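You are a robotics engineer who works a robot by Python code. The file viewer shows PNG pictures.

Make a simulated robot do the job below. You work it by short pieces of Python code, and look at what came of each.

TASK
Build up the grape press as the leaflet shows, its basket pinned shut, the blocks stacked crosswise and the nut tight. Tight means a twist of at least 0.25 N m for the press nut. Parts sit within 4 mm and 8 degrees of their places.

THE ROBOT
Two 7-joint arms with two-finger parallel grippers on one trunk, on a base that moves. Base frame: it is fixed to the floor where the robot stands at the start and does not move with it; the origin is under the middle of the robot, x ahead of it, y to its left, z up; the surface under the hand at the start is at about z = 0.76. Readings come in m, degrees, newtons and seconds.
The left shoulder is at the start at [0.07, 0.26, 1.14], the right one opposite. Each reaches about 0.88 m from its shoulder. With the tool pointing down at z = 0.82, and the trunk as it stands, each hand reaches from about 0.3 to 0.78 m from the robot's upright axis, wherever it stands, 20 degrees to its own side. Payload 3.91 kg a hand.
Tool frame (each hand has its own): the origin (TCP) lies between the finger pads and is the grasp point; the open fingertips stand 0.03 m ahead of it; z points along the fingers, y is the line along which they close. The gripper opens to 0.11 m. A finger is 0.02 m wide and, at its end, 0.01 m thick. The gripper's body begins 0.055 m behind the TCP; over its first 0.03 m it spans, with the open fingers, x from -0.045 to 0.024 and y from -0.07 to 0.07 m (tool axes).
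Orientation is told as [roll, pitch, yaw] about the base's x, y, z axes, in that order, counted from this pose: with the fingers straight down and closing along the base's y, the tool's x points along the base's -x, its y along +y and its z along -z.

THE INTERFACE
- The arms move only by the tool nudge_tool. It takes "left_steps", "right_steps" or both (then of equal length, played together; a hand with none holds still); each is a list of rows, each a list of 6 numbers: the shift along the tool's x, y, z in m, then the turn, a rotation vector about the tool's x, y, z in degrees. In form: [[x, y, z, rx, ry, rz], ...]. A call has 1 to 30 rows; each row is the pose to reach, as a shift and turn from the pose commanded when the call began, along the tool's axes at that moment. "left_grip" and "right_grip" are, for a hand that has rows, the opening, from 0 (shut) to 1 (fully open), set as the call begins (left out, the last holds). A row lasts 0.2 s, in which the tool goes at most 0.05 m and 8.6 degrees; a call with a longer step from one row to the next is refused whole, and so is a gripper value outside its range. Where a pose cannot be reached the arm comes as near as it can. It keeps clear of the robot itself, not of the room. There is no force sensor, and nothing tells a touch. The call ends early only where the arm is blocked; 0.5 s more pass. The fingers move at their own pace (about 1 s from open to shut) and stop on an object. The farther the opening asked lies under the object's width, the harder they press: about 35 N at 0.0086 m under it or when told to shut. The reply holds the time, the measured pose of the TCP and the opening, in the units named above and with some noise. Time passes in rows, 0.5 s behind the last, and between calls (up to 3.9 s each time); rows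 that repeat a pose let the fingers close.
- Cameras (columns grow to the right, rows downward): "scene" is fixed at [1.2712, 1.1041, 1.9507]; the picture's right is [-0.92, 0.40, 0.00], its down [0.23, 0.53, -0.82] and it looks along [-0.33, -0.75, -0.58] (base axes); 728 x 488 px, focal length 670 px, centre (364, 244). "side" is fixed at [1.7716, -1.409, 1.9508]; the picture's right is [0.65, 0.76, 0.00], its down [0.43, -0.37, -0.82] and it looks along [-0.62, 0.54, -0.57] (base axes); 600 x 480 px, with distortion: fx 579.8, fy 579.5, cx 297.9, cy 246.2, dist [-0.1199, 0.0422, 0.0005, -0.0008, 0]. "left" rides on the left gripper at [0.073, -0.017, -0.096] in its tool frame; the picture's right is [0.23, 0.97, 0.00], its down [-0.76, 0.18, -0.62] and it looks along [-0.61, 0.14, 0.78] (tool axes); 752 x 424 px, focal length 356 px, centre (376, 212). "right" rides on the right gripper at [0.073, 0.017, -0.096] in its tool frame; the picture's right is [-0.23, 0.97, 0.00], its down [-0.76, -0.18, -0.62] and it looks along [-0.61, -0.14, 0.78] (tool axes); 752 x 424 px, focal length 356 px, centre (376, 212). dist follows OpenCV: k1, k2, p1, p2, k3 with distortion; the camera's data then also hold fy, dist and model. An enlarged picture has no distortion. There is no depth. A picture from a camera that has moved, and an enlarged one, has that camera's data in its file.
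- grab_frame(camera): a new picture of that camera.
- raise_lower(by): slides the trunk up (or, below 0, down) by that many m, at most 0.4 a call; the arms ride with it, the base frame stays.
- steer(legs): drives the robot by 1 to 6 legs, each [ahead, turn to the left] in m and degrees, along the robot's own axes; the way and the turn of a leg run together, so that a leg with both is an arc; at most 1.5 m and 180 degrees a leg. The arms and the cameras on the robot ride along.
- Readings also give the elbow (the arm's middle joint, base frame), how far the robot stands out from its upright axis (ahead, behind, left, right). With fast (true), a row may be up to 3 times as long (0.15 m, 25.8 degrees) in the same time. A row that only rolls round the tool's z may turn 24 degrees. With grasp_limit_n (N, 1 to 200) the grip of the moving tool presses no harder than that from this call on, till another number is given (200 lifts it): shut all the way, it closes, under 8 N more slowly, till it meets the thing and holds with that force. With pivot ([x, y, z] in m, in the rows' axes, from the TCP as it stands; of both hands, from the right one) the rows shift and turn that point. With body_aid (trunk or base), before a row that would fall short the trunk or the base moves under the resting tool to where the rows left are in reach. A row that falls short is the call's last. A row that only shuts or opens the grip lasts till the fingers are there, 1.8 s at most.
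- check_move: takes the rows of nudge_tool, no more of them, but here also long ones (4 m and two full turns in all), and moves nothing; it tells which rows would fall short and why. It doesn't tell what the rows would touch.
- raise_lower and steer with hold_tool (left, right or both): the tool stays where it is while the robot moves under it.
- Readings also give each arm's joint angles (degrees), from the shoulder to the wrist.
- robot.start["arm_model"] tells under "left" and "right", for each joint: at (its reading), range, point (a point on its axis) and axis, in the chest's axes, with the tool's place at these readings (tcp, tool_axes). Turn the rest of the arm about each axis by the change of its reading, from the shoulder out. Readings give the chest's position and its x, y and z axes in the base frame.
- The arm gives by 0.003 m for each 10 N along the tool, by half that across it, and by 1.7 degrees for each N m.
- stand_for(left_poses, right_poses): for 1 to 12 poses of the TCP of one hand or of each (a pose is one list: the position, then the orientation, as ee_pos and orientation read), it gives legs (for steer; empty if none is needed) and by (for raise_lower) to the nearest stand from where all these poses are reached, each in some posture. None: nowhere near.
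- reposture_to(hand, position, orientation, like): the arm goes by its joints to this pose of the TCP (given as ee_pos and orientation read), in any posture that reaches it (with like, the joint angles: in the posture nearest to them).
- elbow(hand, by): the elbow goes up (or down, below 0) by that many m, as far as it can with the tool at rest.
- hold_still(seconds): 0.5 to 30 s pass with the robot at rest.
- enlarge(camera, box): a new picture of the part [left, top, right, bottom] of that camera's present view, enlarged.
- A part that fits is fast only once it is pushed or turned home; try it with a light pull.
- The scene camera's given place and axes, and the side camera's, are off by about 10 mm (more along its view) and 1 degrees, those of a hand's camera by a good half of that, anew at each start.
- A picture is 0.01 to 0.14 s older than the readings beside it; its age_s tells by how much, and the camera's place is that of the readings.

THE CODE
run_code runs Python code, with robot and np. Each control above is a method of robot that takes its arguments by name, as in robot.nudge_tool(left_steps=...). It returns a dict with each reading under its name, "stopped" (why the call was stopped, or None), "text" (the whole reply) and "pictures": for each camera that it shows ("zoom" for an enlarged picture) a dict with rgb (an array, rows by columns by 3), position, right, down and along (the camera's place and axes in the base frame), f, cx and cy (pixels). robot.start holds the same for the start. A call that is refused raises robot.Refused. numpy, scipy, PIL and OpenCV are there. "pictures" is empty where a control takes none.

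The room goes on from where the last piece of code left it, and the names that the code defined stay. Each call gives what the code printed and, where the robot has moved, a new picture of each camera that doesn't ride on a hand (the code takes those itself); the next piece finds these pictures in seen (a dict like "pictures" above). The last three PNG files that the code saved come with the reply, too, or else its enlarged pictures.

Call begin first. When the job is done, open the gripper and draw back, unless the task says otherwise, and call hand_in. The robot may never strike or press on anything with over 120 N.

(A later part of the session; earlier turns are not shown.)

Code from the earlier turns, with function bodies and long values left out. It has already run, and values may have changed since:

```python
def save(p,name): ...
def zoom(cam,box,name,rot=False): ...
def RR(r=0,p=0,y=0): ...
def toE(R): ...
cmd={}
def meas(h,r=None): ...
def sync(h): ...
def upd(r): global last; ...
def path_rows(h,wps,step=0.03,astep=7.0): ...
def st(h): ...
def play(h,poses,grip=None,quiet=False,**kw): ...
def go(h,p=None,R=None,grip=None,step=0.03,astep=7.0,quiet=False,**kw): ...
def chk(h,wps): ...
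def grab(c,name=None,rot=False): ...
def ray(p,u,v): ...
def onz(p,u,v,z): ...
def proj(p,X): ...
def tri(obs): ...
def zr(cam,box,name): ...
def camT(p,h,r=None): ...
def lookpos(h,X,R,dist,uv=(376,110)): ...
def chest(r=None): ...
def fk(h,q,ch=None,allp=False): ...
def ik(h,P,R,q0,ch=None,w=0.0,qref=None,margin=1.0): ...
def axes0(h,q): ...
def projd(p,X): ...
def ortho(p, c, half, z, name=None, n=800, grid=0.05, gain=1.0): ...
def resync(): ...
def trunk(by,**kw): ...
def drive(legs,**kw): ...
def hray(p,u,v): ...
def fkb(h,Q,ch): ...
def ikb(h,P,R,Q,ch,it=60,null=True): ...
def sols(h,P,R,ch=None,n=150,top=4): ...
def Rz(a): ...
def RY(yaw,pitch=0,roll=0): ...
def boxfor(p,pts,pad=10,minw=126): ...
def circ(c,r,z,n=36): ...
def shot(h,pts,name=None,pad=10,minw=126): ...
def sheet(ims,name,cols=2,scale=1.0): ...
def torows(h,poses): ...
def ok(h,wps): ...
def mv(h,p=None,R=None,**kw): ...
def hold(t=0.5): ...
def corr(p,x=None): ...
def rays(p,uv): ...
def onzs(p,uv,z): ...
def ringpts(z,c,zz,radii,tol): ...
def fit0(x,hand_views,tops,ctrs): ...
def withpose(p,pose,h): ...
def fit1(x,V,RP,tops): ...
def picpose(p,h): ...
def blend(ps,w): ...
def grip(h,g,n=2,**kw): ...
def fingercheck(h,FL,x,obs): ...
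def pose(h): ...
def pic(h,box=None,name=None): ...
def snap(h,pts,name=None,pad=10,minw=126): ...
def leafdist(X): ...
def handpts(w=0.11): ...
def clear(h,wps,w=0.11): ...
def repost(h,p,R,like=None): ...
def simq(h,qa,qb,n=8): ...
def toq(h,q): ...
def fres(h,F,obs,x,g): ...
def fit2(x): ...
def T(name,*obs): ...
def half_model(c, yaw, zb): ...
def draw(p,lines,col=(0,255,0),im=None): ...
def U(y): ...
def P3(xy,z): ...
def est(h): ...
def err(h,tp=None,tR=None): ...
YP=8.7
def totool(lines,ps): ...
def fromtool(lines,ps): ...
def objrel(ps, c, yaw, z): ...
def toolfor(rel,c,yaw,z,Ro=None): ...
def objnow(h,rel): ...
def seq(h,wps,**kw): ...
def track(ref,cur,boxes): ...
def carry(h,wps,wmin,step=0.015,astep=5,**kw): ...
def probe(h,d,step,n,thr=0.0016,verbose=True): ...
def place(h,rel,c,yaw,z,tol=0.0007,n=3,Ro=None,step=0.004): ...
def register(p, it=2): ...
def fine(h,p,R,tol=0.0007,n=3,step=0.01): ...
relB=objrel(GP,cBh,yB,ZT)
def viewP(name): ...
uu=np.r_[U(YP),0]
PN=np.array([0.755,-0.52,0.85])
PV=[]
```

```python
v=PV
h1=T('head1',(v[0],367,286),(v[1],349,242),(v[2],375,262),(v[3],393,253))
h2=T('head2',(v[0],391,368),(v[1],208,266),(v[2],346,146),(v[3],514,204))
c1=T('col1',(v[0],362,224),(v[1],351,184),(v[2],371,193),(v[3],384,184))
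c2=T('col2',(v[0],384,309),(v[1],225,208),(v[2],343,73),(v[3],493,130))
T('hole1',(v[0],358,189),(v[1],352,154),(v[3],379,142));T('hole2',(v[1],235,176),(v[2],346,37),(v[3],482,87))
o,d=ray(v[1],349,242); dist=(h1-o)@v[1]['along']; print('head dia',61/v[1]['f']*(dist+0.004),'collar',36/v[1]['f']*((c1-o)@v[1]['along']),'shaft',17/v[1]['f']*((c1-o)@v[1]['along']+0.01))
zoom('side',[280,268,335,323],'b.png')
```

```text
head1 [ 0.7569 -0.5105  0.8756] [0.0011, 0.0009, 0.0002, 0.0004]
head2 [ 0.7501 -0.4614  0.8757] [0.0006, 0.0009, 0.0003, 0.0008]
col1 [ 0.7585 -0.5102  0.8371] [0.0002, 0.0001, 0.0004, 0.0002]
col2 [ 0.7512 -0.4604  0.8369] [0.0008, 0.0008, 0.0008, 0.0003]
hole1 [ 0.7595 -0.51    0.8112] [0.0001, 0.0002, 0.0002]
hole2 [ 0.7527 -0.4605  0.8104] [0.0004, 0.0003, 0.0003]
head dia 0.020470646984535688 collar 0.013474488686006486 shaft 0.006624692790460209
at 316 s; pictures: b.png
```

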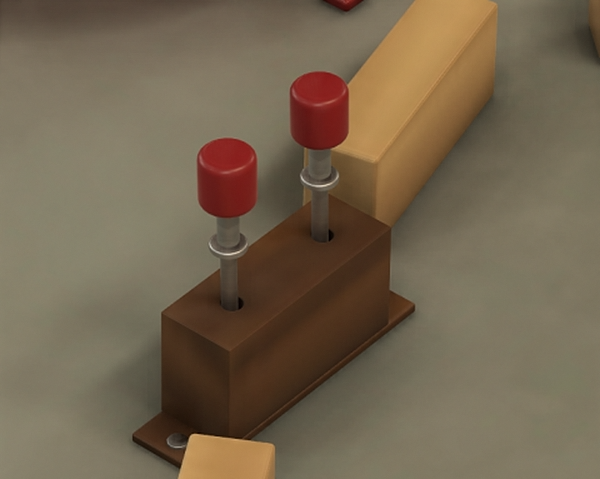

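```python
def yawto(h,p,y0,y1,pit=0,n=None):
    n=n or int(abs(y1-y0)//80)+1; p0=cmd[h][0]
    return [(p0+(np.array(p)-p0)*i/n,RY(y0+(y1-y0)*i/n,pit)) for i in range(1,n+1)]
G1=np.array([0.7592,-0.5103,0.868]); RP1=RY(90+YP)
seq('right',yawto('right',G1+[-0.02,0,0.11],350,90+YP)+[(G1+[0,0,0.06],RP1)],step=0.03,astep=8,grip=0.42)
fine('right',G1,RP1); pre=pic('right')
print(grip('right',0.0,6)); hold(); g0=pic('right'); err('right',G1)
mv('right',cmd['right'][0]+[0,0,0.03],step=0.005); g1=pic('right')
mv('right',cmd['right'][0]+[0,0,0.04],step=0.007); hold(); g2=pic('right')
sheet([pre,g0,g1,g2],'a.png')
zoom('side',[270,240,350,320],'b.png')
```

```text
right pos [0.7589, -0.5114, 0.9271] ori [0.1, 0.1, 98.8] w 0.0458 q [86.0, 12.8, -113.8, 64.8, -66.0, 6.6, 54.5] t 323.7
  err mm [-0.3 -0.1  0.5] deg [-0.07 -0.02  0.11] w 0.0458
0.0197
  err mm [ 0.3 -0.2  0.1] deg [-0.15 -0.07  0.1 ] w 0.0197
right pos [0.7593, -0.51, 0.8965] ori [-0.2, 0.1, 98.9] w 0.0197 q [82.5, 11.6, -114.0, 60.7, -64.2, 5.5, 52.1] t 332.1
right pos [0.7592, -0.5107, 0.938] ori [-0.1, 0.1, 98.9] w 0.0197 q [86.5, 13.6, -111.6, 65.9, -68.1, 5.7, 54.3] t 333.7
at 334 s; pictures: scene, side, a.png, b.png
```

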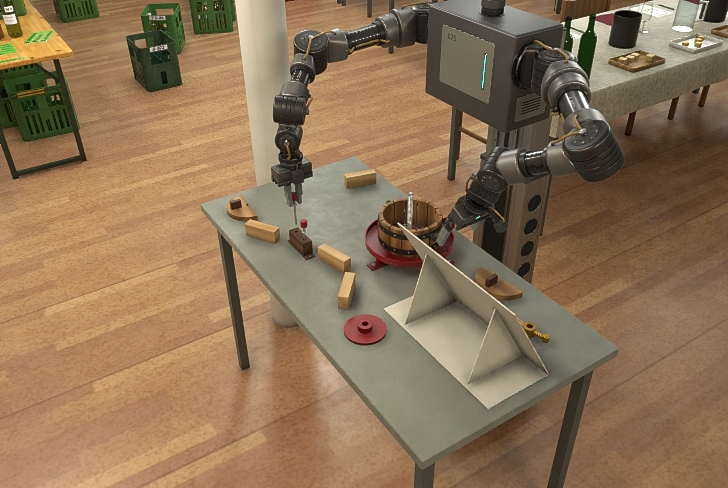

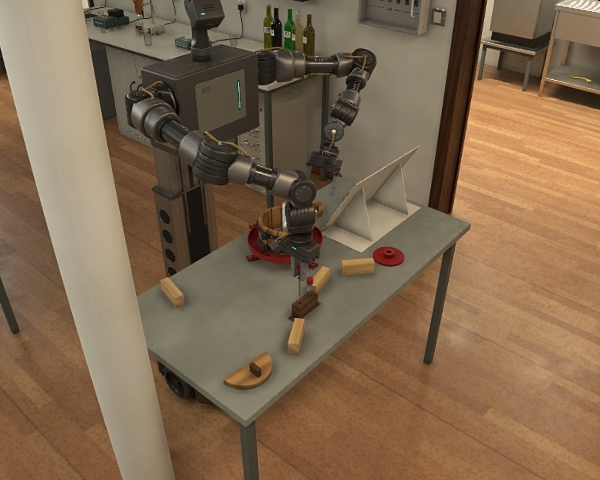

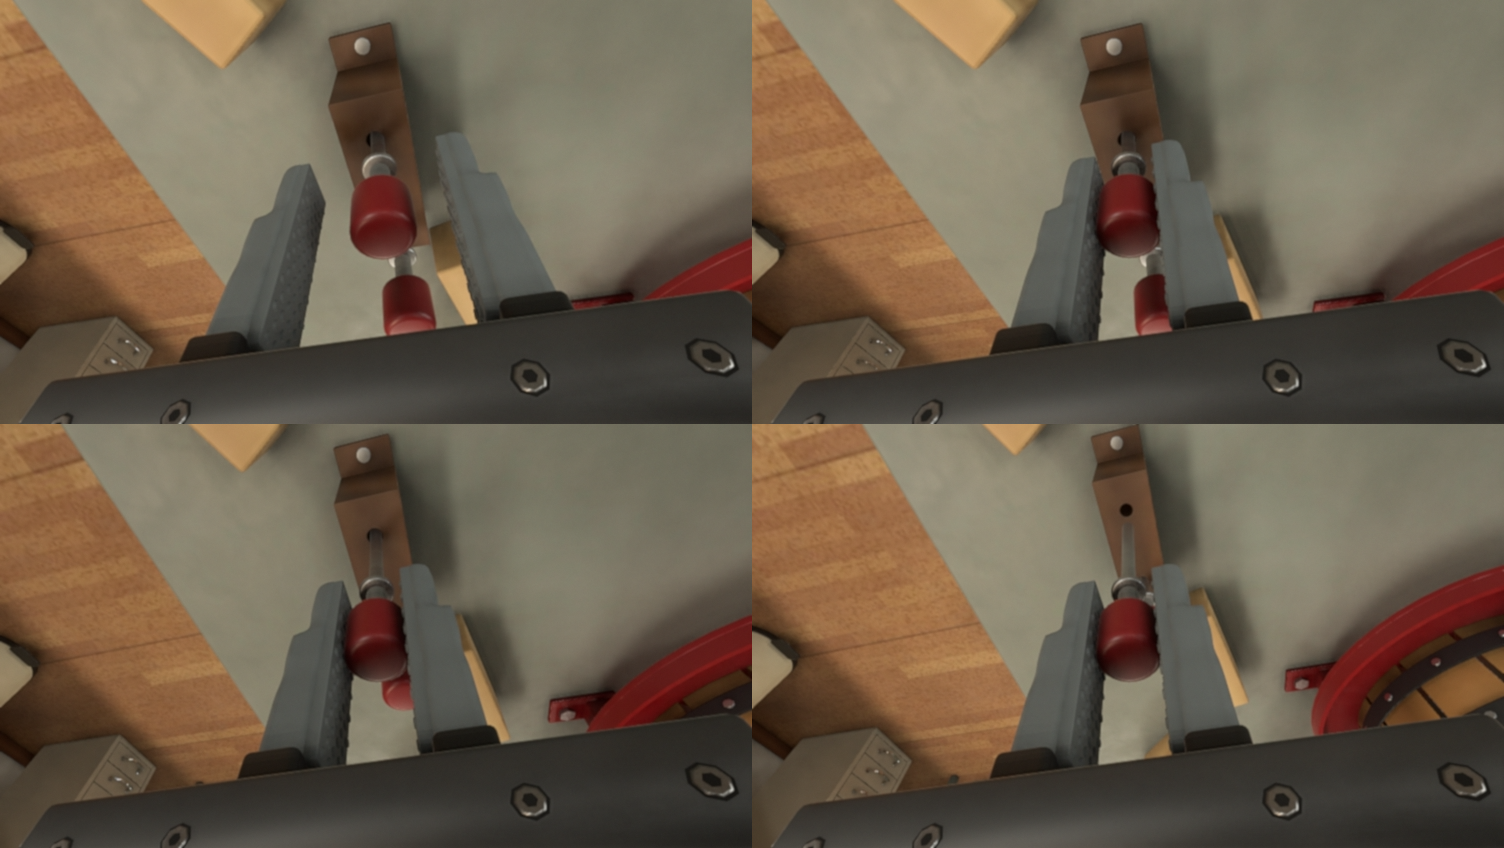

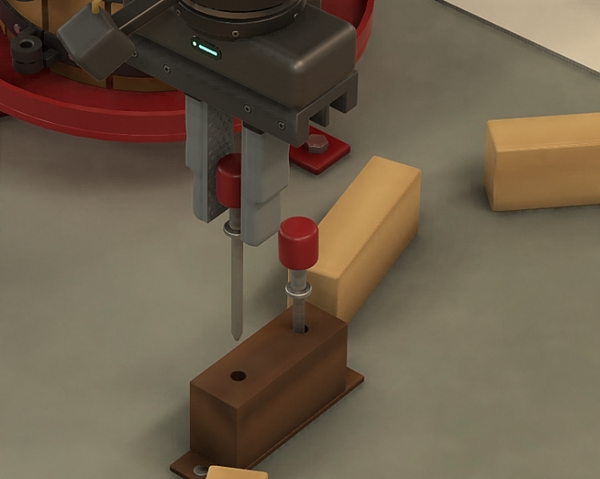

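```python
EMxy=np.array([0.4866,-0.4298]); EPxy=np.array([0.4541,-0.2165])
carry('right',[(P3((0.70,-0.52),0.97),RP1),(P3((0.56,-0.48),1.01),RP1),(P3(EMxy,1.012),RP1)],0.015,step=0.02)
fine('right',P3(EMxy,0.998),RP1,step=0.005)
def pinview(h,E,name='a.png'):
    z=snap(h,[P3(E,0.87),P3(E,0.93)],pad=5,minw=126); save(z,name); return z
z=pinview('right',EMxy); zs=zoom('side',[238,203,298,251],'b.png'); zc=zoom('scene',[370,150,460,230],'c.png')
print(projd(z,P3(EMxy,0.8865)), projd(z,z['pose'][0]+z['pose'][1]@[0,0,0.103]))
```

```text
right pos [0.4881, -0.4297, 1.0114] ori [-0.1, 0.1, 98.9] w 0.0197 q [100.6, 2.6, -109.7, 126.5, -68.5, -2.6, 121.7] t 339.3
  err mm [0.1 0.6 0.3] deg [-0.06 -0.09  0.15] w 0.0197
[[382.25147971 142.11053026]] [[380.4254865  181.34483533]]
at 342 s; pictures: scene, side, a.png, b.png, c.png
```

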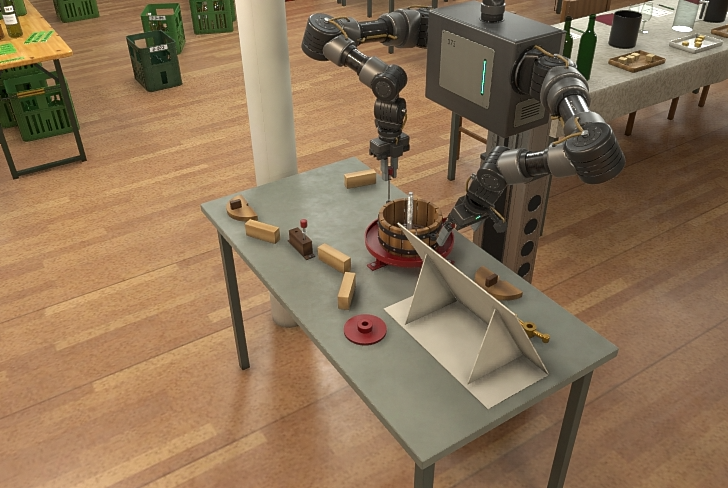

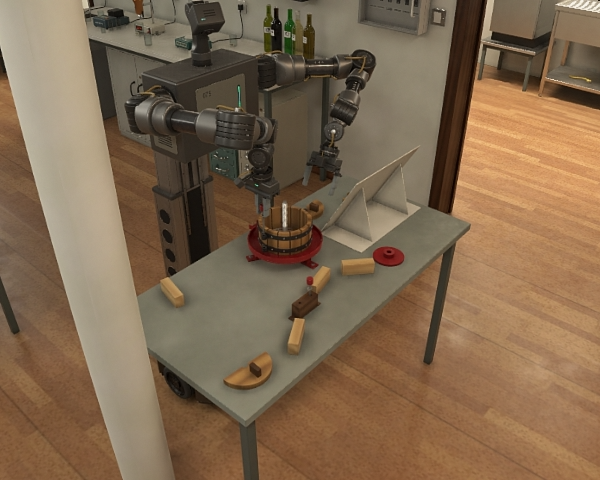

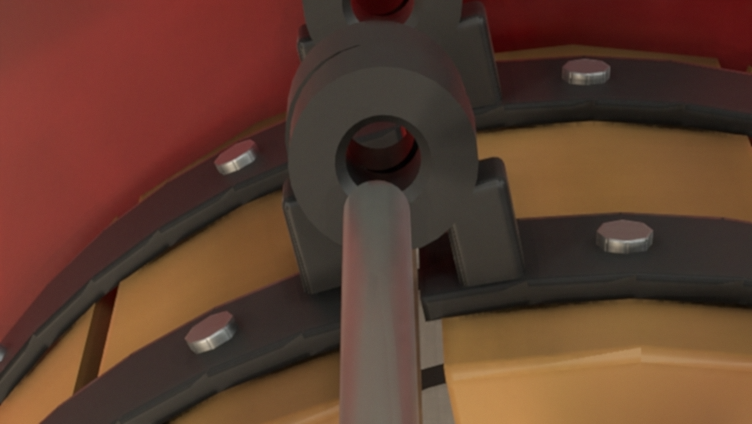

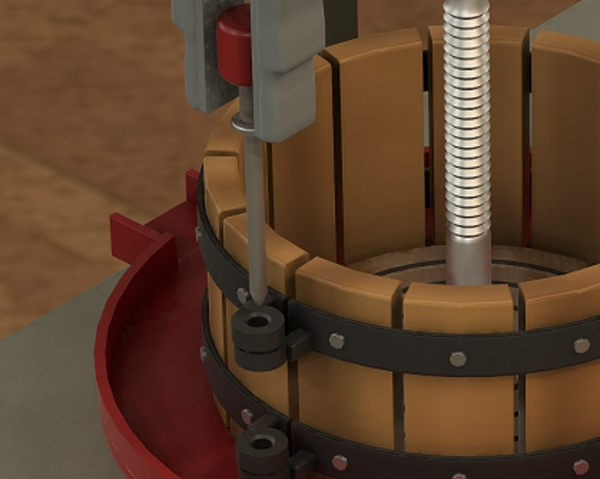

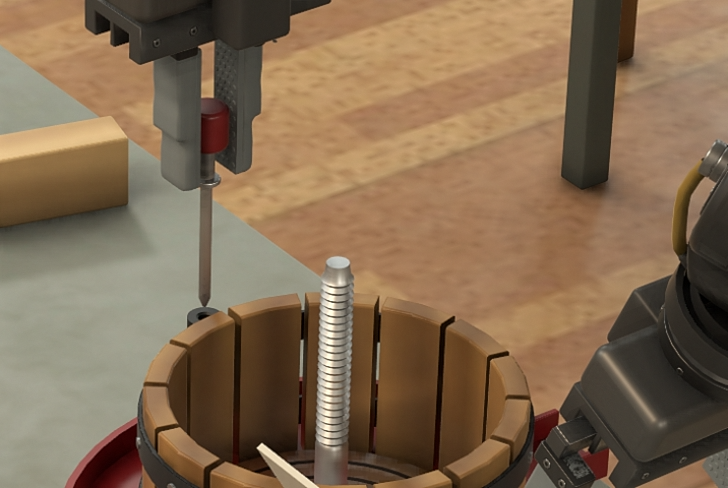

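```python
go('right',cmd['right'][0]-0.0003*uu,quiet=True)
hit,e=probe('right',[0,0,-1],0.004,7,thr=0.002); print(hit)
z=pinview('right',EMxy); zs=zoom('side',[238,208,298,256],'b.png')
```

```text
cmd [ 0.4865 -0.4307  0.994 ] err [-1.6 -0.7 -0.3] [-0.08 -0.1   0.15] 0.0197
  cmd [ 0.4865 -0.4307  0.99  ] err [-0.8  0.2 -0.6] [-0.08 -0.09  0.16] 0.0197
  cmd [ 0.4865 -0.4307  0.986 ] err [-0.9  0.5 -0. ] [-0.06 -0.08  0.16] 0.0197
  cmd [ 0.4865 -0.4307  0.982 ] err [-0.2 -0.2  0.2] [-0.07 -0.07  0.16] 0.0197
  cmd [ 0.4865 -0.4307  0.978 ] err [-0.7 -0.1  0.3] [ 0.04 -0.17  0.16] 0.0197
  cmd [ 0.4865 -0.4307  0.974 ] err [-0.6 -0.2 -1.2] [ 0.04 -0.27  0.15] 0.0197
  cmd [ 0.4865 -0.4307  0.97  ] err [-1.3  0.2 -0.3] [ 0.09 -0.25  0.12] 0.0197
False
at 346 s; pictures: scene, side, a.png, b.png
```

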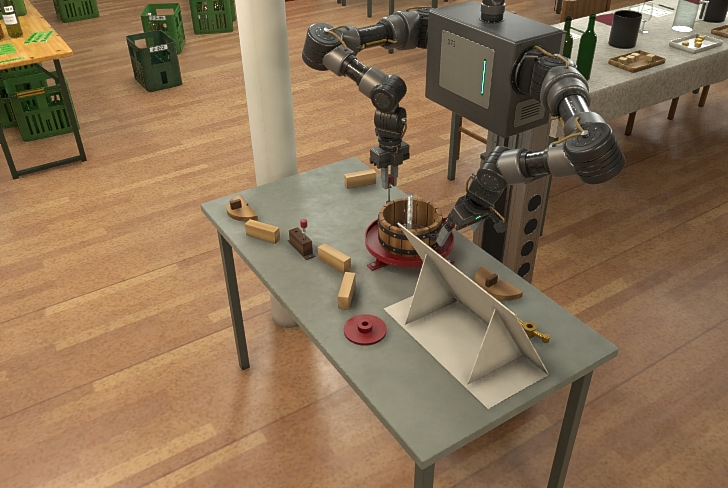

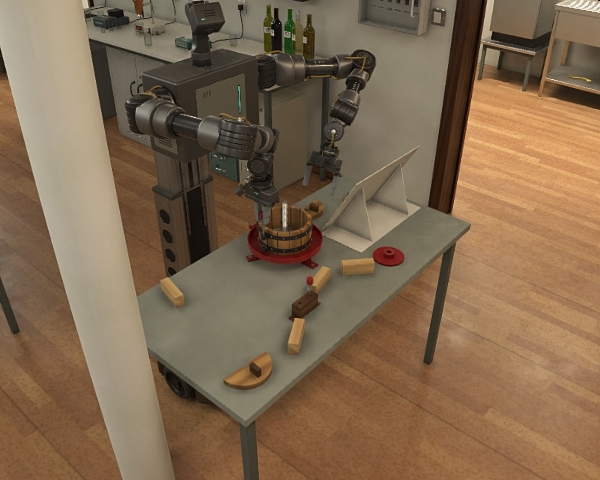

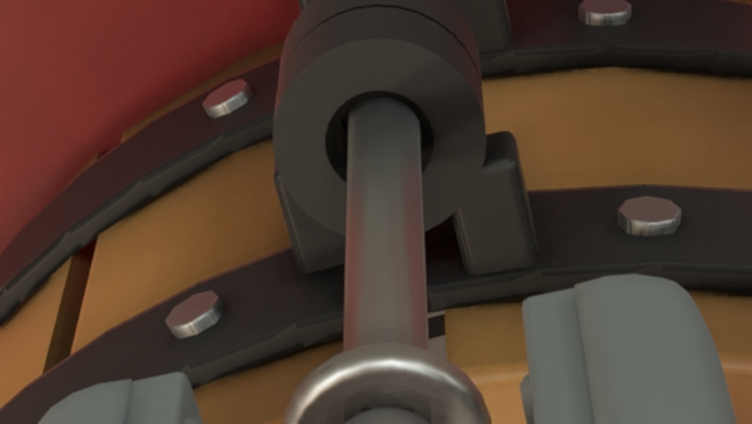

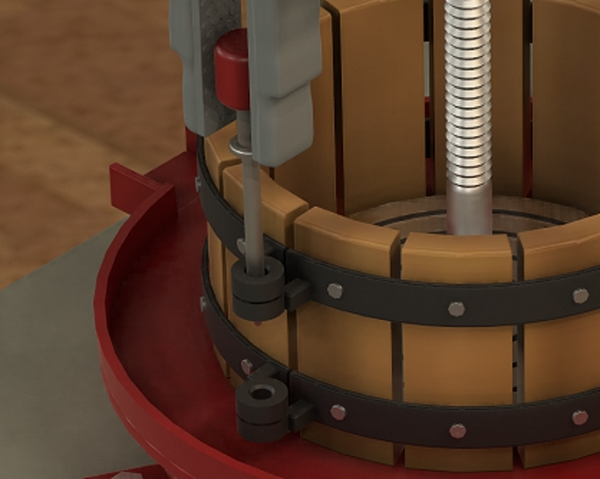

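```python
go('right',cmd['right'][0]+0.0005*uu,quiet=True)
hit,e=probe('right',[0,0,-1],0.004,11,thr=0.002); print(hit)
if not hit: hit,e=probe('right',[0,0,-1],0.0015,8,thr=0.0017); print(hit,e)
z=pinview('right',EMxy); zs=zoom('side',[238,212,298,260],'b.png')
```

```text
cmd [ 0.487  -0.4307  0.966 ] err [-0.6  0.1  0. ] [-0.07 -0.09  0.16] 0.0197
  cmd [ 0.487  -0.4307  0.962 ] err [-0.8 -0.3 -0. ] [-0.05 -0.11  0.15] 0.0197
  cmd [ 0.487  -0.4307  0.958 ] err [-1.3  1.1 -0.1] [-0.16 -0.08  0.15] 0.0197
  cmd [ 0.487  -0.4307  0.954 ] err [-0.7 -1.1 -0.2] [-0.07 -0.08  0.17] 0.0197
  cmd [ 0.487  -0.4307  0.95  ] err [ 0.   0.1 -1.2] [-0.07 -0.07  0.16] 0.0197
  cmd [ 0.487  -0.4307  0.946 ] err [-1.2  0.1  0.5] [-0.07 -0.08  0.15] 0.0197
  cmd [ 0.487  -0.4307  0.942 ] err [-0.8  0.7  0.3] [-0.09 -0.12  0.14] 0.0197
  cmd [ 0.487  -0.4307  0.938 ] err [-1.1  1.   0.2] [-0.06 -0.1   0.15] 0.0197
  cmd [ 0.487  -0.4307  0.934 ] err [-0.9  1.1  0.3] [-0.07 -0.07  0.18] 0.0197
  cmd [ 0.487  -0.4307  0.93  ] err [-0.5  0.9  0.3] [-0.16 -0.12  0.17] 0.0197
  cmd [ 0.487  -0.4307  0.926 ] err [-0.3  1.3  1.1] [-0.18 -0.1   0.15] 0.0197
False
  cmd [ 0.487  -0.4307  0.9245] err [-0.5  0.1  0.6] [-0.03 -0.11  0.17] 0.0197
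  cmd [ 0.487  -0.4307  0.923 ] err [-0.7  1.1 -0.1] [-0.08 -0.1   0.18] 0.0197
  cmd [ 0.487  -0.4307  0.9215] err [-0.6 -0.7  0. ] [-0.09 -0.11  0.16] 0.0197
  cmd [ 0.487  -0.4307  0.92  ] err [-0.5 -0.3  1.1] [-0.08 -0.11  0.15] 0.0197
  cmd [ 0.487  -0.4307  0.9185] err [-0.4 -0.2  2.7] [-0.09 -0.12  0.16] 0.0197
True [ 0.48655548 -0.43084753  0.92115702]
at 357 s; pictures: scene, side, a.png, b.png
```

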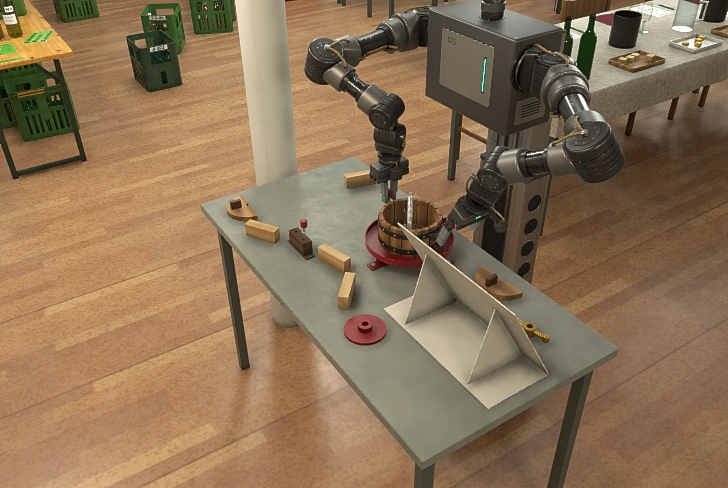

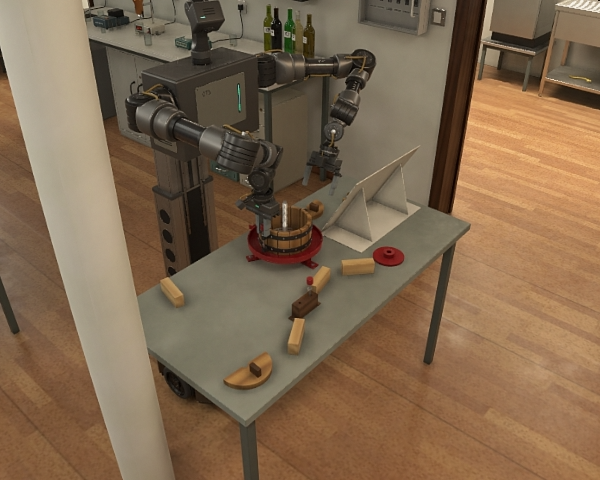

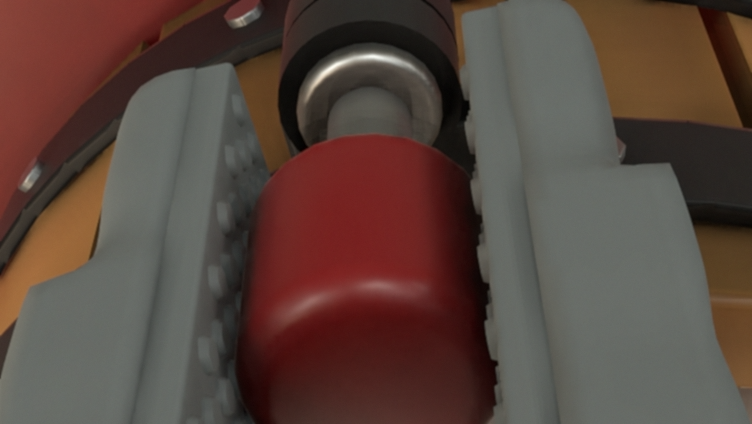

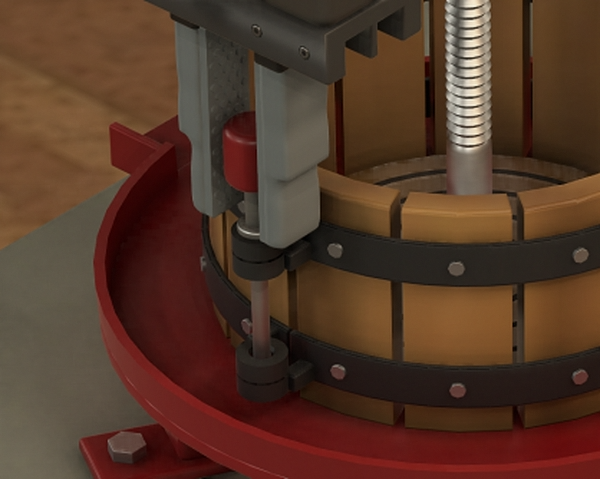

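```python
go('right',cmd['right'][0]+[0,0,0.002],quiet=True)
print(grip('right',0.40,4))
mv('right',cmd['right'][0]+[0,0,0.06],step=0.01)
R=RY(280,-25); mv('left',cmd['left'][0]+[-0.005,0.045,0.03],R)
print(ok('right',[(P3(EMxy,1.09),RP1),(P3((0.53,-0.33),1.09),RP1),(P3(EPxy,1.09),RP1),(P3(EPxy,0.918),RP1)]))
print(sols('right',P3(EPxy,0.92),RP1),sols('right',P3(EPxy,1.0),RP1))
zs=zoom('side',[238,212,298,260],'b.png'); zl=viewP('a.png')
```

```text
0.0436
right pos [0.4871, -0.4305, 0.9809] ori [-0.2, 0.1, 98.9] w 0.0436 q [95.3, 2.1, -112.3, 123.9, -68.7, -7.6, 119.6] t 360.3
left pos [0.4215, -0.0778, 0.985] ori [0.3, -25.1, -80.3] w 0.11 q [97.0, 69.3, -122.3, 133.1, -47.0, -2.6, 57.4] t 361.2
CHECK: right hand would fall short: row 6, 7, 8 (row 6: joint 2, 5 at its end (1 is at the shoulder); short by 0.012 m and 0.0 degrees; no clear posture reaches the last pose from here; it does with the tool turned by [9.0, 12.0, 0.0] degrees about the base axes; with body_aid the robot looks for a place from which the rows are in reach)
False
[] []
at 361 s; pictures: scene, side, b.png, a.png
```

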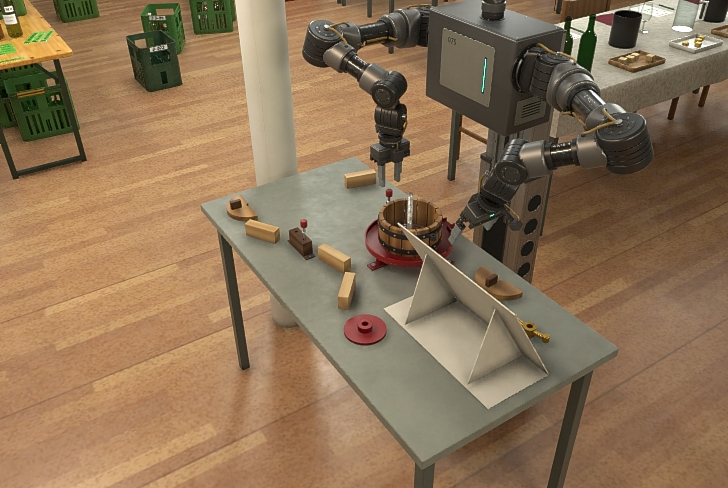

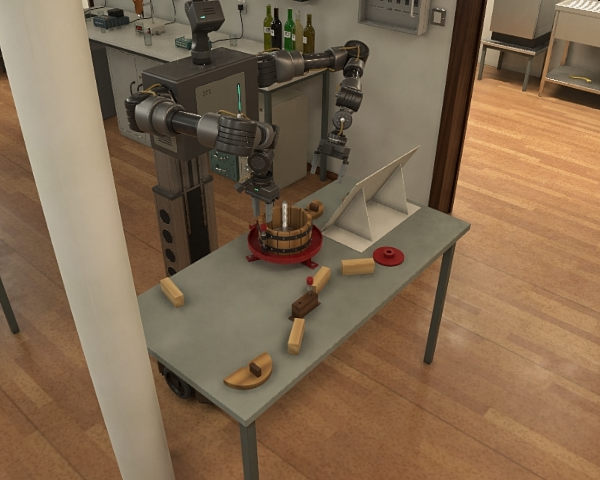

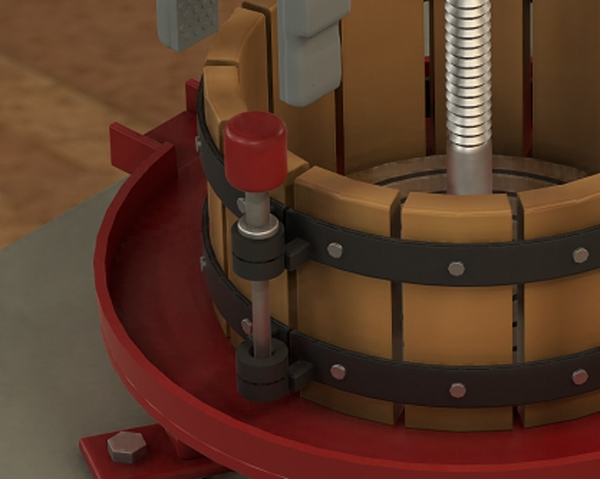

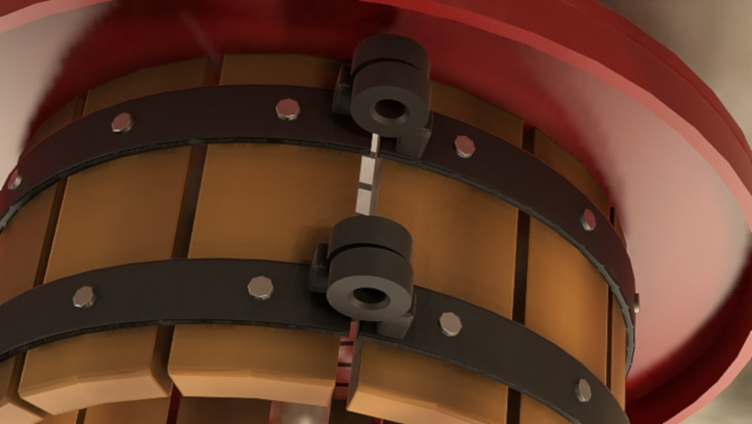

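```python
seq('right',[(P3((0.53,-0.48),1.01),RP1),(P3((0.70,-0.66),1.0),RP1)])
drive([[0,18]]); st('left'); st('right')
for z in (0.92,1.0,1.09): print(sols('right',P3(EPxy,z),RP1))
G2=np.array([0.7524,-0.4608,0.868]); print(sols('right',G2,RP1))
```

```text
right pos [0.6992, -0.6595, 1.0001] ori [0.1, 0.0, 98.8] w 0.0436 q [102.2, 37.7, -121.6, 99.9, -64.9, 5.6, 60.9] t 364.3
[0.1318, -0.4326, 27.1] chest [0.1326, -0.4333, 1.3121] [0.582, 0.284, 0.679, 0.553]
left pos [0.2982, -0.0053, 0.9854] ori [0.0, -25.0, -61.9] w 0.11 q [96.9, 69.2, -122.2, 133.0, -47.1, -2.5, 57.9] t 365.9
right pos [0.7416, -0.4717, 1.0005] ori [0.0, 0.1, 116.8] w 0.0436 q [102.1, 37.7, -121.5, 100.0, -64.9, 5.3, 61.0] t 365.9
[(11, [89, -12, -117, 98, -64, -4, 127], [0.59, -0.38, 1.29])]
[(11, [102, -11, -114, 105, -62, 5, 133], [0.59, -0.38, 1.37])]
[(13, [116, -10, -110, 109, -59, 16, 137], [0.57, -0.4, 1.46])]
[(25, [83, 33, -117, 83, -59, -3, 69], [0.69, -0.65, 1.26]), (4, [90, -18, 132, 85, 48, 3, 130], [0.59, -0.38, 1.29]), (3, [22, 3, 3, 89, 5, -111, -80], [0.48, -0.58, 0.97])]
at 366 s; pictures: scene, side
```

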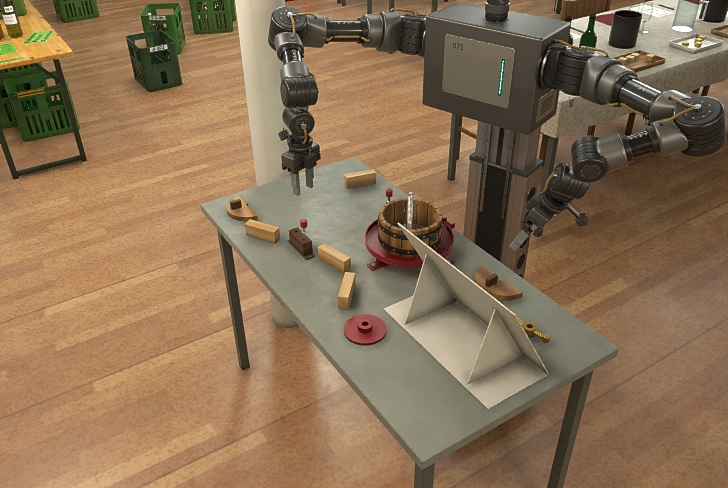

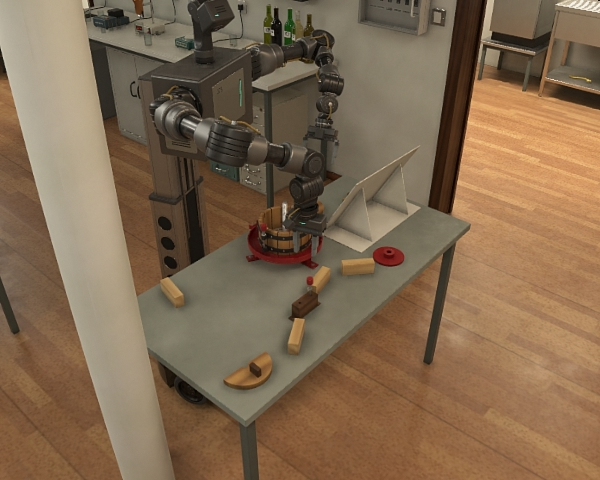

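```python
mv('right',G2+[0,0,0.06],RP1,grip=0.42)
fine('right',G2,RP1); pre=pic('right')
print(projd(pre,np.array([h2,c2])))
save(pre,'a.png')
```

```text
right pos [0.7503, -0.461, 0.93] ori [-0.1, 0.2, 98.8] w 0.0515 q [91.9, 34.8, -119.9, 90.8, -61.4, 1.0, 74.1] t 367.3
  err mm [ 1.1 -0.2 -1. ] deg [-0.22 -0.16  0.13] w 0.0456
[[388.75401361 234.27559584]
 [383.39461174 169.52886459]]
at 372 s; pictures: scene, side, a.png
```

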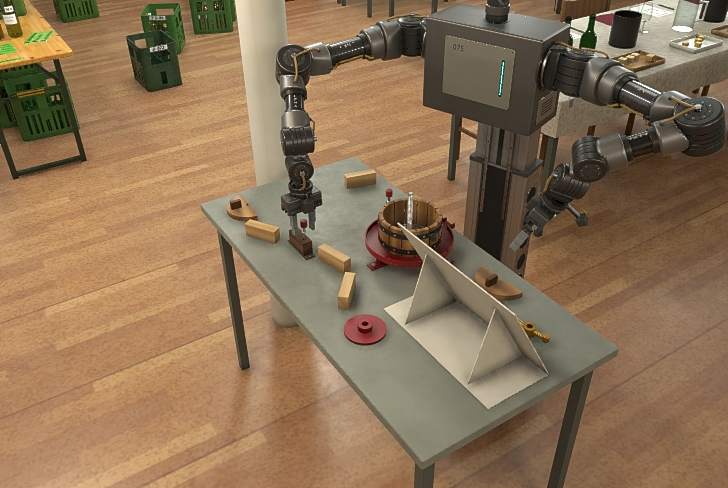

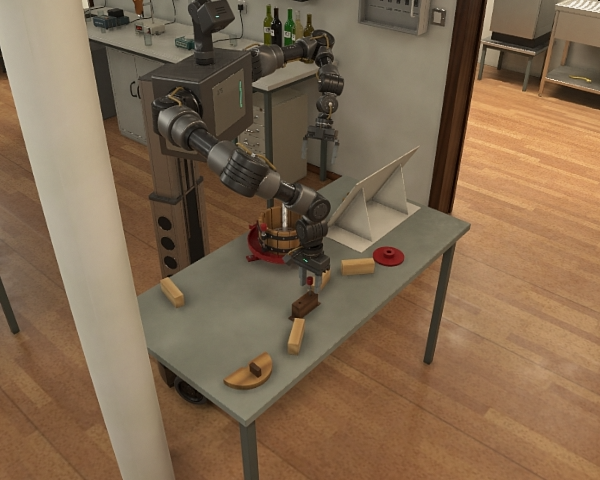

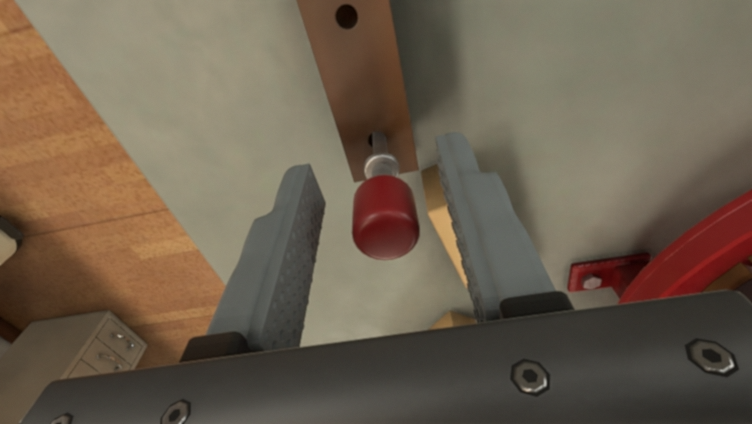

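```python
print(grip('right',0.0,6)); hold()
mv('right',cmd['right'][0]+[0,0,0.03],step=0.005)
mv('right',cmd['right'][0]+[0,0,0.045],step=0.007)
W=[(P3((0.70,-0.43),0.99),RP1),(P3((0.60,-0.36),1.03),RP1),(P3((0.51,-0.27),1.03),RP1),(P3(EPxy,1.03),RP1),(P3(EPxy,1.005),RP1)]
print(clear('right',W,0.02))
carry('right',W,0.015,step=0.018)
R=RY(280,-32); p=lookpos('left',P3(EPxy,0.88),R,0.27,(376,170)); print(p,clear('left',[(p,R)]))
mv('left',p,R)
fine('right',P3(EPxy+0.0005*U(YP),0.998),RP1,step=0.004)
z=pinview('right',EPxy); zl=pinview('left',EPxy,'b.png'); zs=zoom('side',[275,175,335,223],'c.png')
```

```text
0.0198
right pos [0.7531, -0.4606, 0.8975] ori [0.3, 0.3, 98.9] w 0.0198 q [89.3, 33.3, -121.9, 87.2, -58.0, 1.1, 72.6] t 375.8
right pos [0.7539, -0.4604, 0.9427] ori [0.3, 0.1, 98.9] w 0.0198 q [94.0, 35.1, -120.0, 91.4, -62.4, 2.9, 74.3] t 377.5
[0.09  0.459 0.049]
right pos [0.4531, -0.2167, 1.0042] ori [0.2, 0.0, 98.8] w 0.0198 q [98.7, -9.8, -109.2, 104.8, -67.8, 3.3, 132.0] t 385.3
[ 0.41779383 -0.09456208  0.95851734] [0.064 0.922 0.208]
left pos [0.4174, -0.0924, 0.9589] ori [0.1, -32.3, -80.0] w 0.11 q [87.7, 43.5, -117.1, 115.5, -39.2, 6.7, 51.0] t 387.0
  err mm [ 0.1  0.3 -1.2] deg [-0.03  0.08  0.07] w 0.0198
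at 391 s; pictures: scene, side, a.png, b.png, c.png
```

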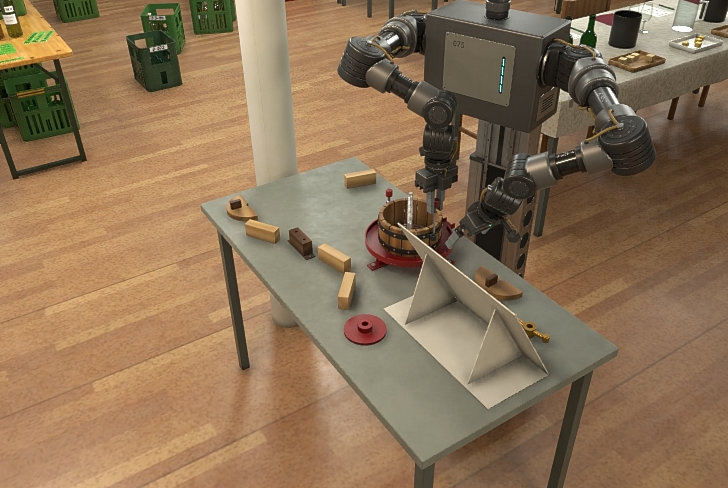

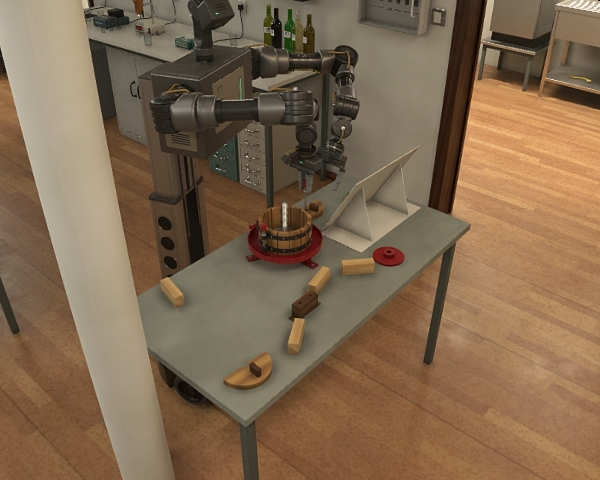

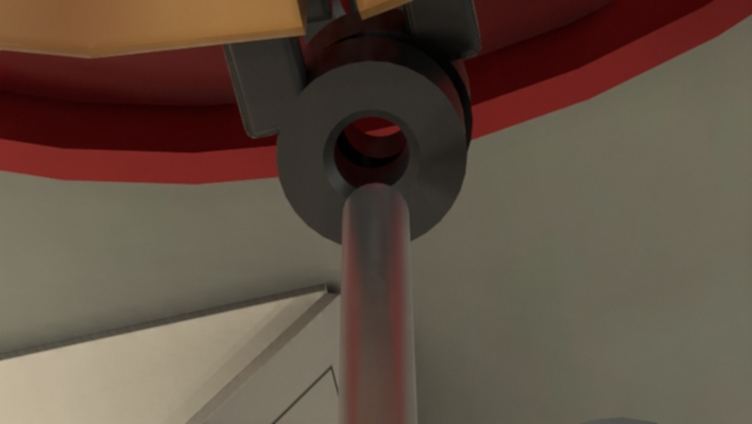

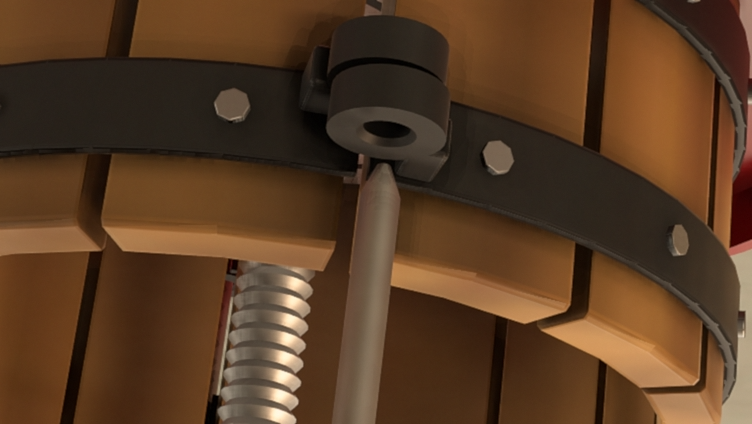

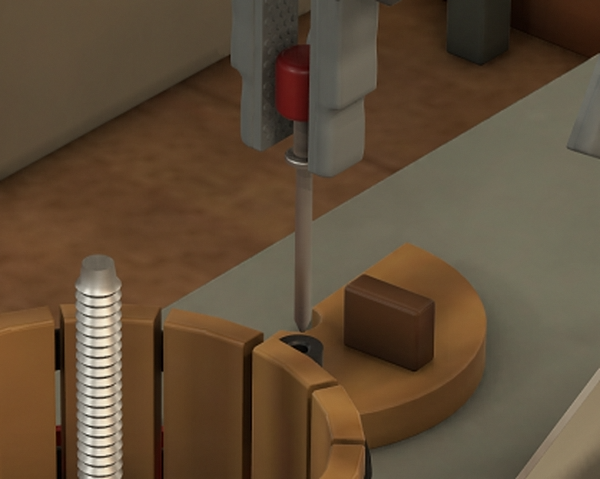

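```python
hit,e=probe('right',[0,0,-1],0.004,18,thr=0.0022); print(hit)
if not hit: hit,e=probe('right',[0,0,-1],0.0015,8,thr=0.0017); print(hit,e)
zl=viewP('a.png')
```

```text
cmd [ 0.4554 -0.2175  0.994 ] err [-1.   1.3 -1.5] [-0.08  0.2   0.08] 0.0198
  cmd [ 0.4554 -0.2175  0.99  ] err [-1.1  1.  -1.6] [-0.04  0.19  0.06] 0.0198
  cmd [ 0.4554 -0.2175  0.986 ] err [-1.3  0.9 -1.2] [-0.3   0.14  0.07] 0.0198
  cmd [ 0.4554 -0.2175  0.982 ] err [-1.6  1.  -2.1] [-0.23  0.18  0.09] 0.0198
  cmd [ 0.4554 -0.2175  0.978 ] err [-1.1 -0.1 -1.3] [-0.05  0.25  0.09] 0.0198
  cmd [ 0.4554 -0.2175  0.974 ] err [ 0.2 -0.6 -1.1] [-0.1   0.24  0.07] 0.0198
  cmd [ 0.4554 -0.2175  0.97  ] err [-2.7  0.3 -1.9] [-0.07  0.14  0.06] 0.0198
  cmd [ 0.4554 -0.2175  0.966 ] err [-1.4  0.  -0.5] [-0.03  0.16  0.11] 0.0198
  cmd [ 0.4554 -0.2175  0.962 ] err [-0.6  0.3  0.1] [-0.08  0.28  0.07] 0.0198
  cmd [ 0.4554 -0.2175  0.958 ] err [-1.2 -1.4 -0.4] [0.04 0.24 0.09] 0.0198
  cmd [ 0.4554 -0.2175  0.954 ] err [-0.8  0.8 -1.3] [-0.08  0.25  0.07] 0.0198
  cmd [ 0.4554 -0.2175  0.95  ] err [-1.1 -0.7 -0.4] [-0.06  0.23  0.05] 0.0198
  cmd [ 0.4554 -0.2175  0.946 ] err [-2.7 -0.1 -1.6] [-0.07  0.24  0.1 ] 0.0198
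  cmd [ 0.4554 -0.2175  0.942 ] err [-1.2  0.9 -1.7] [-0.05  0.17  0.13] 0.0198
  cmd [ 0.4554 -0.2175  0.938 ] err [-1.  -0.1 -1.4] [-0.07  0.23  0.09] 0.0198
  cmd [ 0.4554 -0.2175  0.934 ] err [-1.9  0.9 -1.4] [-0.05  0.25  0.09] 0.0198
  cmd [ 0.4554 -0.2175  0.93  ] err [-1.7  0.1 -1.7] [-0.16  0.22  0.03] 0.0198
  cmd [ 0.4554 -0.2175  0.926 ] err [-0.3  0.2 -0.6] [-0.    0.24  0.07] 0.0198
False
  cmd [ 0.4554 -0.2175  0.9245] err [-1.1  0.5 -1.1] [-0.07  0.27  0.07] 0.0198
  cmd [ 0.4554 -0.2175  0.923 ] err [-2.1 -0.5 -1.4] [-0.06  0.23  0.1 ] 0.0198
  cmd [ 0.4554 -0.2175  0.9215] err [-1.3  0.8 -0.7] [-0.15  0.26  0.09] 0.0198
  cmd [ 0.4554 -0.2175  0.92  ] err [-1.4  0.8  0.8] [-0.14  0.16  0.08] 0.0198
  cmd [ 0.4554 -0.2175  0.9185] err [-1.4  0.4  2.1] [-0.16  0.15  0.09] 0.0198
True [ 0.45394309 -0.21710977  0.92063552]
at 405 s; pictures: scene, side, a.png
```

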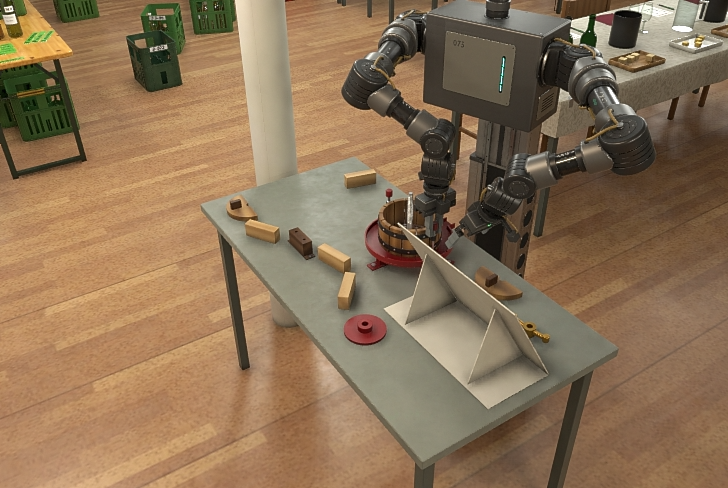

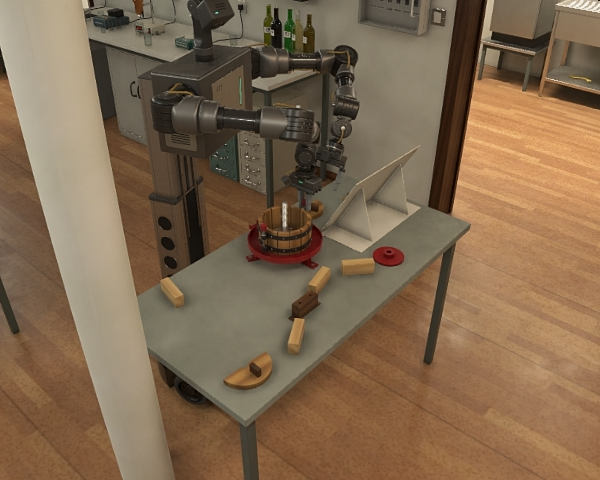

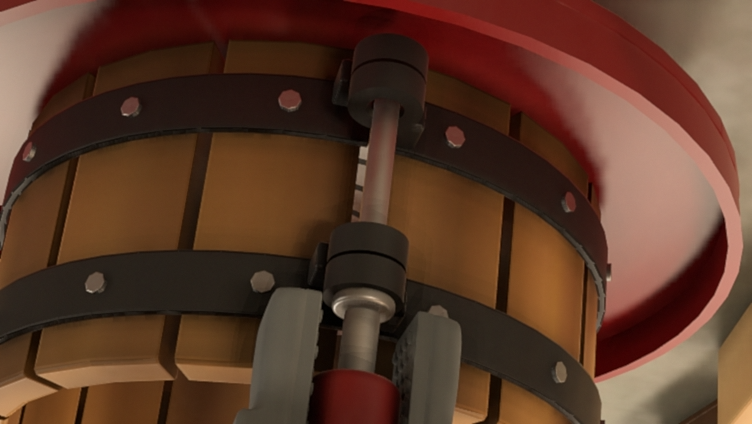

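```python
go('right',cmd['right'][0]+[0,0,0.002],quiet=True)
print(grip('right',0.40,4))
mv('right',cmd['right'][0]+[0,0,0.06],step=0.01)
W=[(P3(EPxy,1.05),RP1),(P3((0.55,-0.33),1.08),RP1),(P3((0.66,-0.52),1.08),RP1)]; print(clear('right',W,0.045)); seq('right',W)
B2=np.array([0.335,-0.085,0.785]); NV=[]
for yaw,pit,dist,uv in [(280,-10,0.28,(376,130)),(200,0,0.28,(376,130)),(130,0,0.28,(376,130)),(70,0,0.28,(376,130))]:
    R=RY(yaw,pit); p=lookpos('left',B2,R,dist,uv); p[2]=max(p[2],0.97)
    c=clear('left',[(p,R)]); print(p.round(3),c)
    if c.min()<0.03 or not ok('left',[(p,R)]): continue
    mv('left',p,R); hold(1.0)
    NV.append(snap('left',np.r_[circ(B2,0.08,0.76),circ(B2,0.06,0.81)],pad=0))
sheet(NV,'c.png')
```

```text
0.0436
right pos [0.4538, -0.2181, 0.9789] ori [0.2, 0.1, 98.8] w 0.0436 q [94.6, -10.4, -111.6, 102.2, -67.2, 0.0, 129.9] t 407.9
[0.098 0.392 0.073]
right pos [0.6579, -0.5196, 1.0802] ori [0.2, 0.0, 98.7] w 0.0436 q [114.0, 47.0, -119.3, 125.9, -71.6, 6.7, 94.1] t 412.3
[ 0.313 -0.017  0.97 ] [0.076 0.937 0.221]
left pos [0.3109, -0.0132, 0.9705] ori [0.2, -10.2, -79.7] w 0.11 q [95.3, 52.3, -123.5, 131.8, -56.3, -11.0, 56.0] t 413.8
[ 0.374 -0.061  0.97 ] [0.126 0.915 0.202]
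left pos [0.3743, -0.0611, 0.9691] ori [0.2, -0.1, -159.9] w 0.11 q [95.4, 30.4, -122.1, 128.2, -63.4, -13.7, -3.7] t 418.1
[ 0.371 -0.113  0.97 ] [0.116 0.84  0.15 ]
left pos [0.3708, -0.1113, 0.97] ori [-0.1, -0.2, 129.8] w 0.11 q [95.3, 21.1, -121.8, 131.7, -63.9, -15.4, -61.5] t 421.7
[ 0.329 -0.13   0.97 ] [0.119 0.837 0.151]
left pos [0.3285, -0.1301, 0.9705] ori [-0.3, -0.2, 70.0] w 0.11 q [92.1, 18.6, -123.6, 139.3, -65.7, -23.1, -111.9] t 424.9
at 426 s; pictures: scene, side, c.png
```

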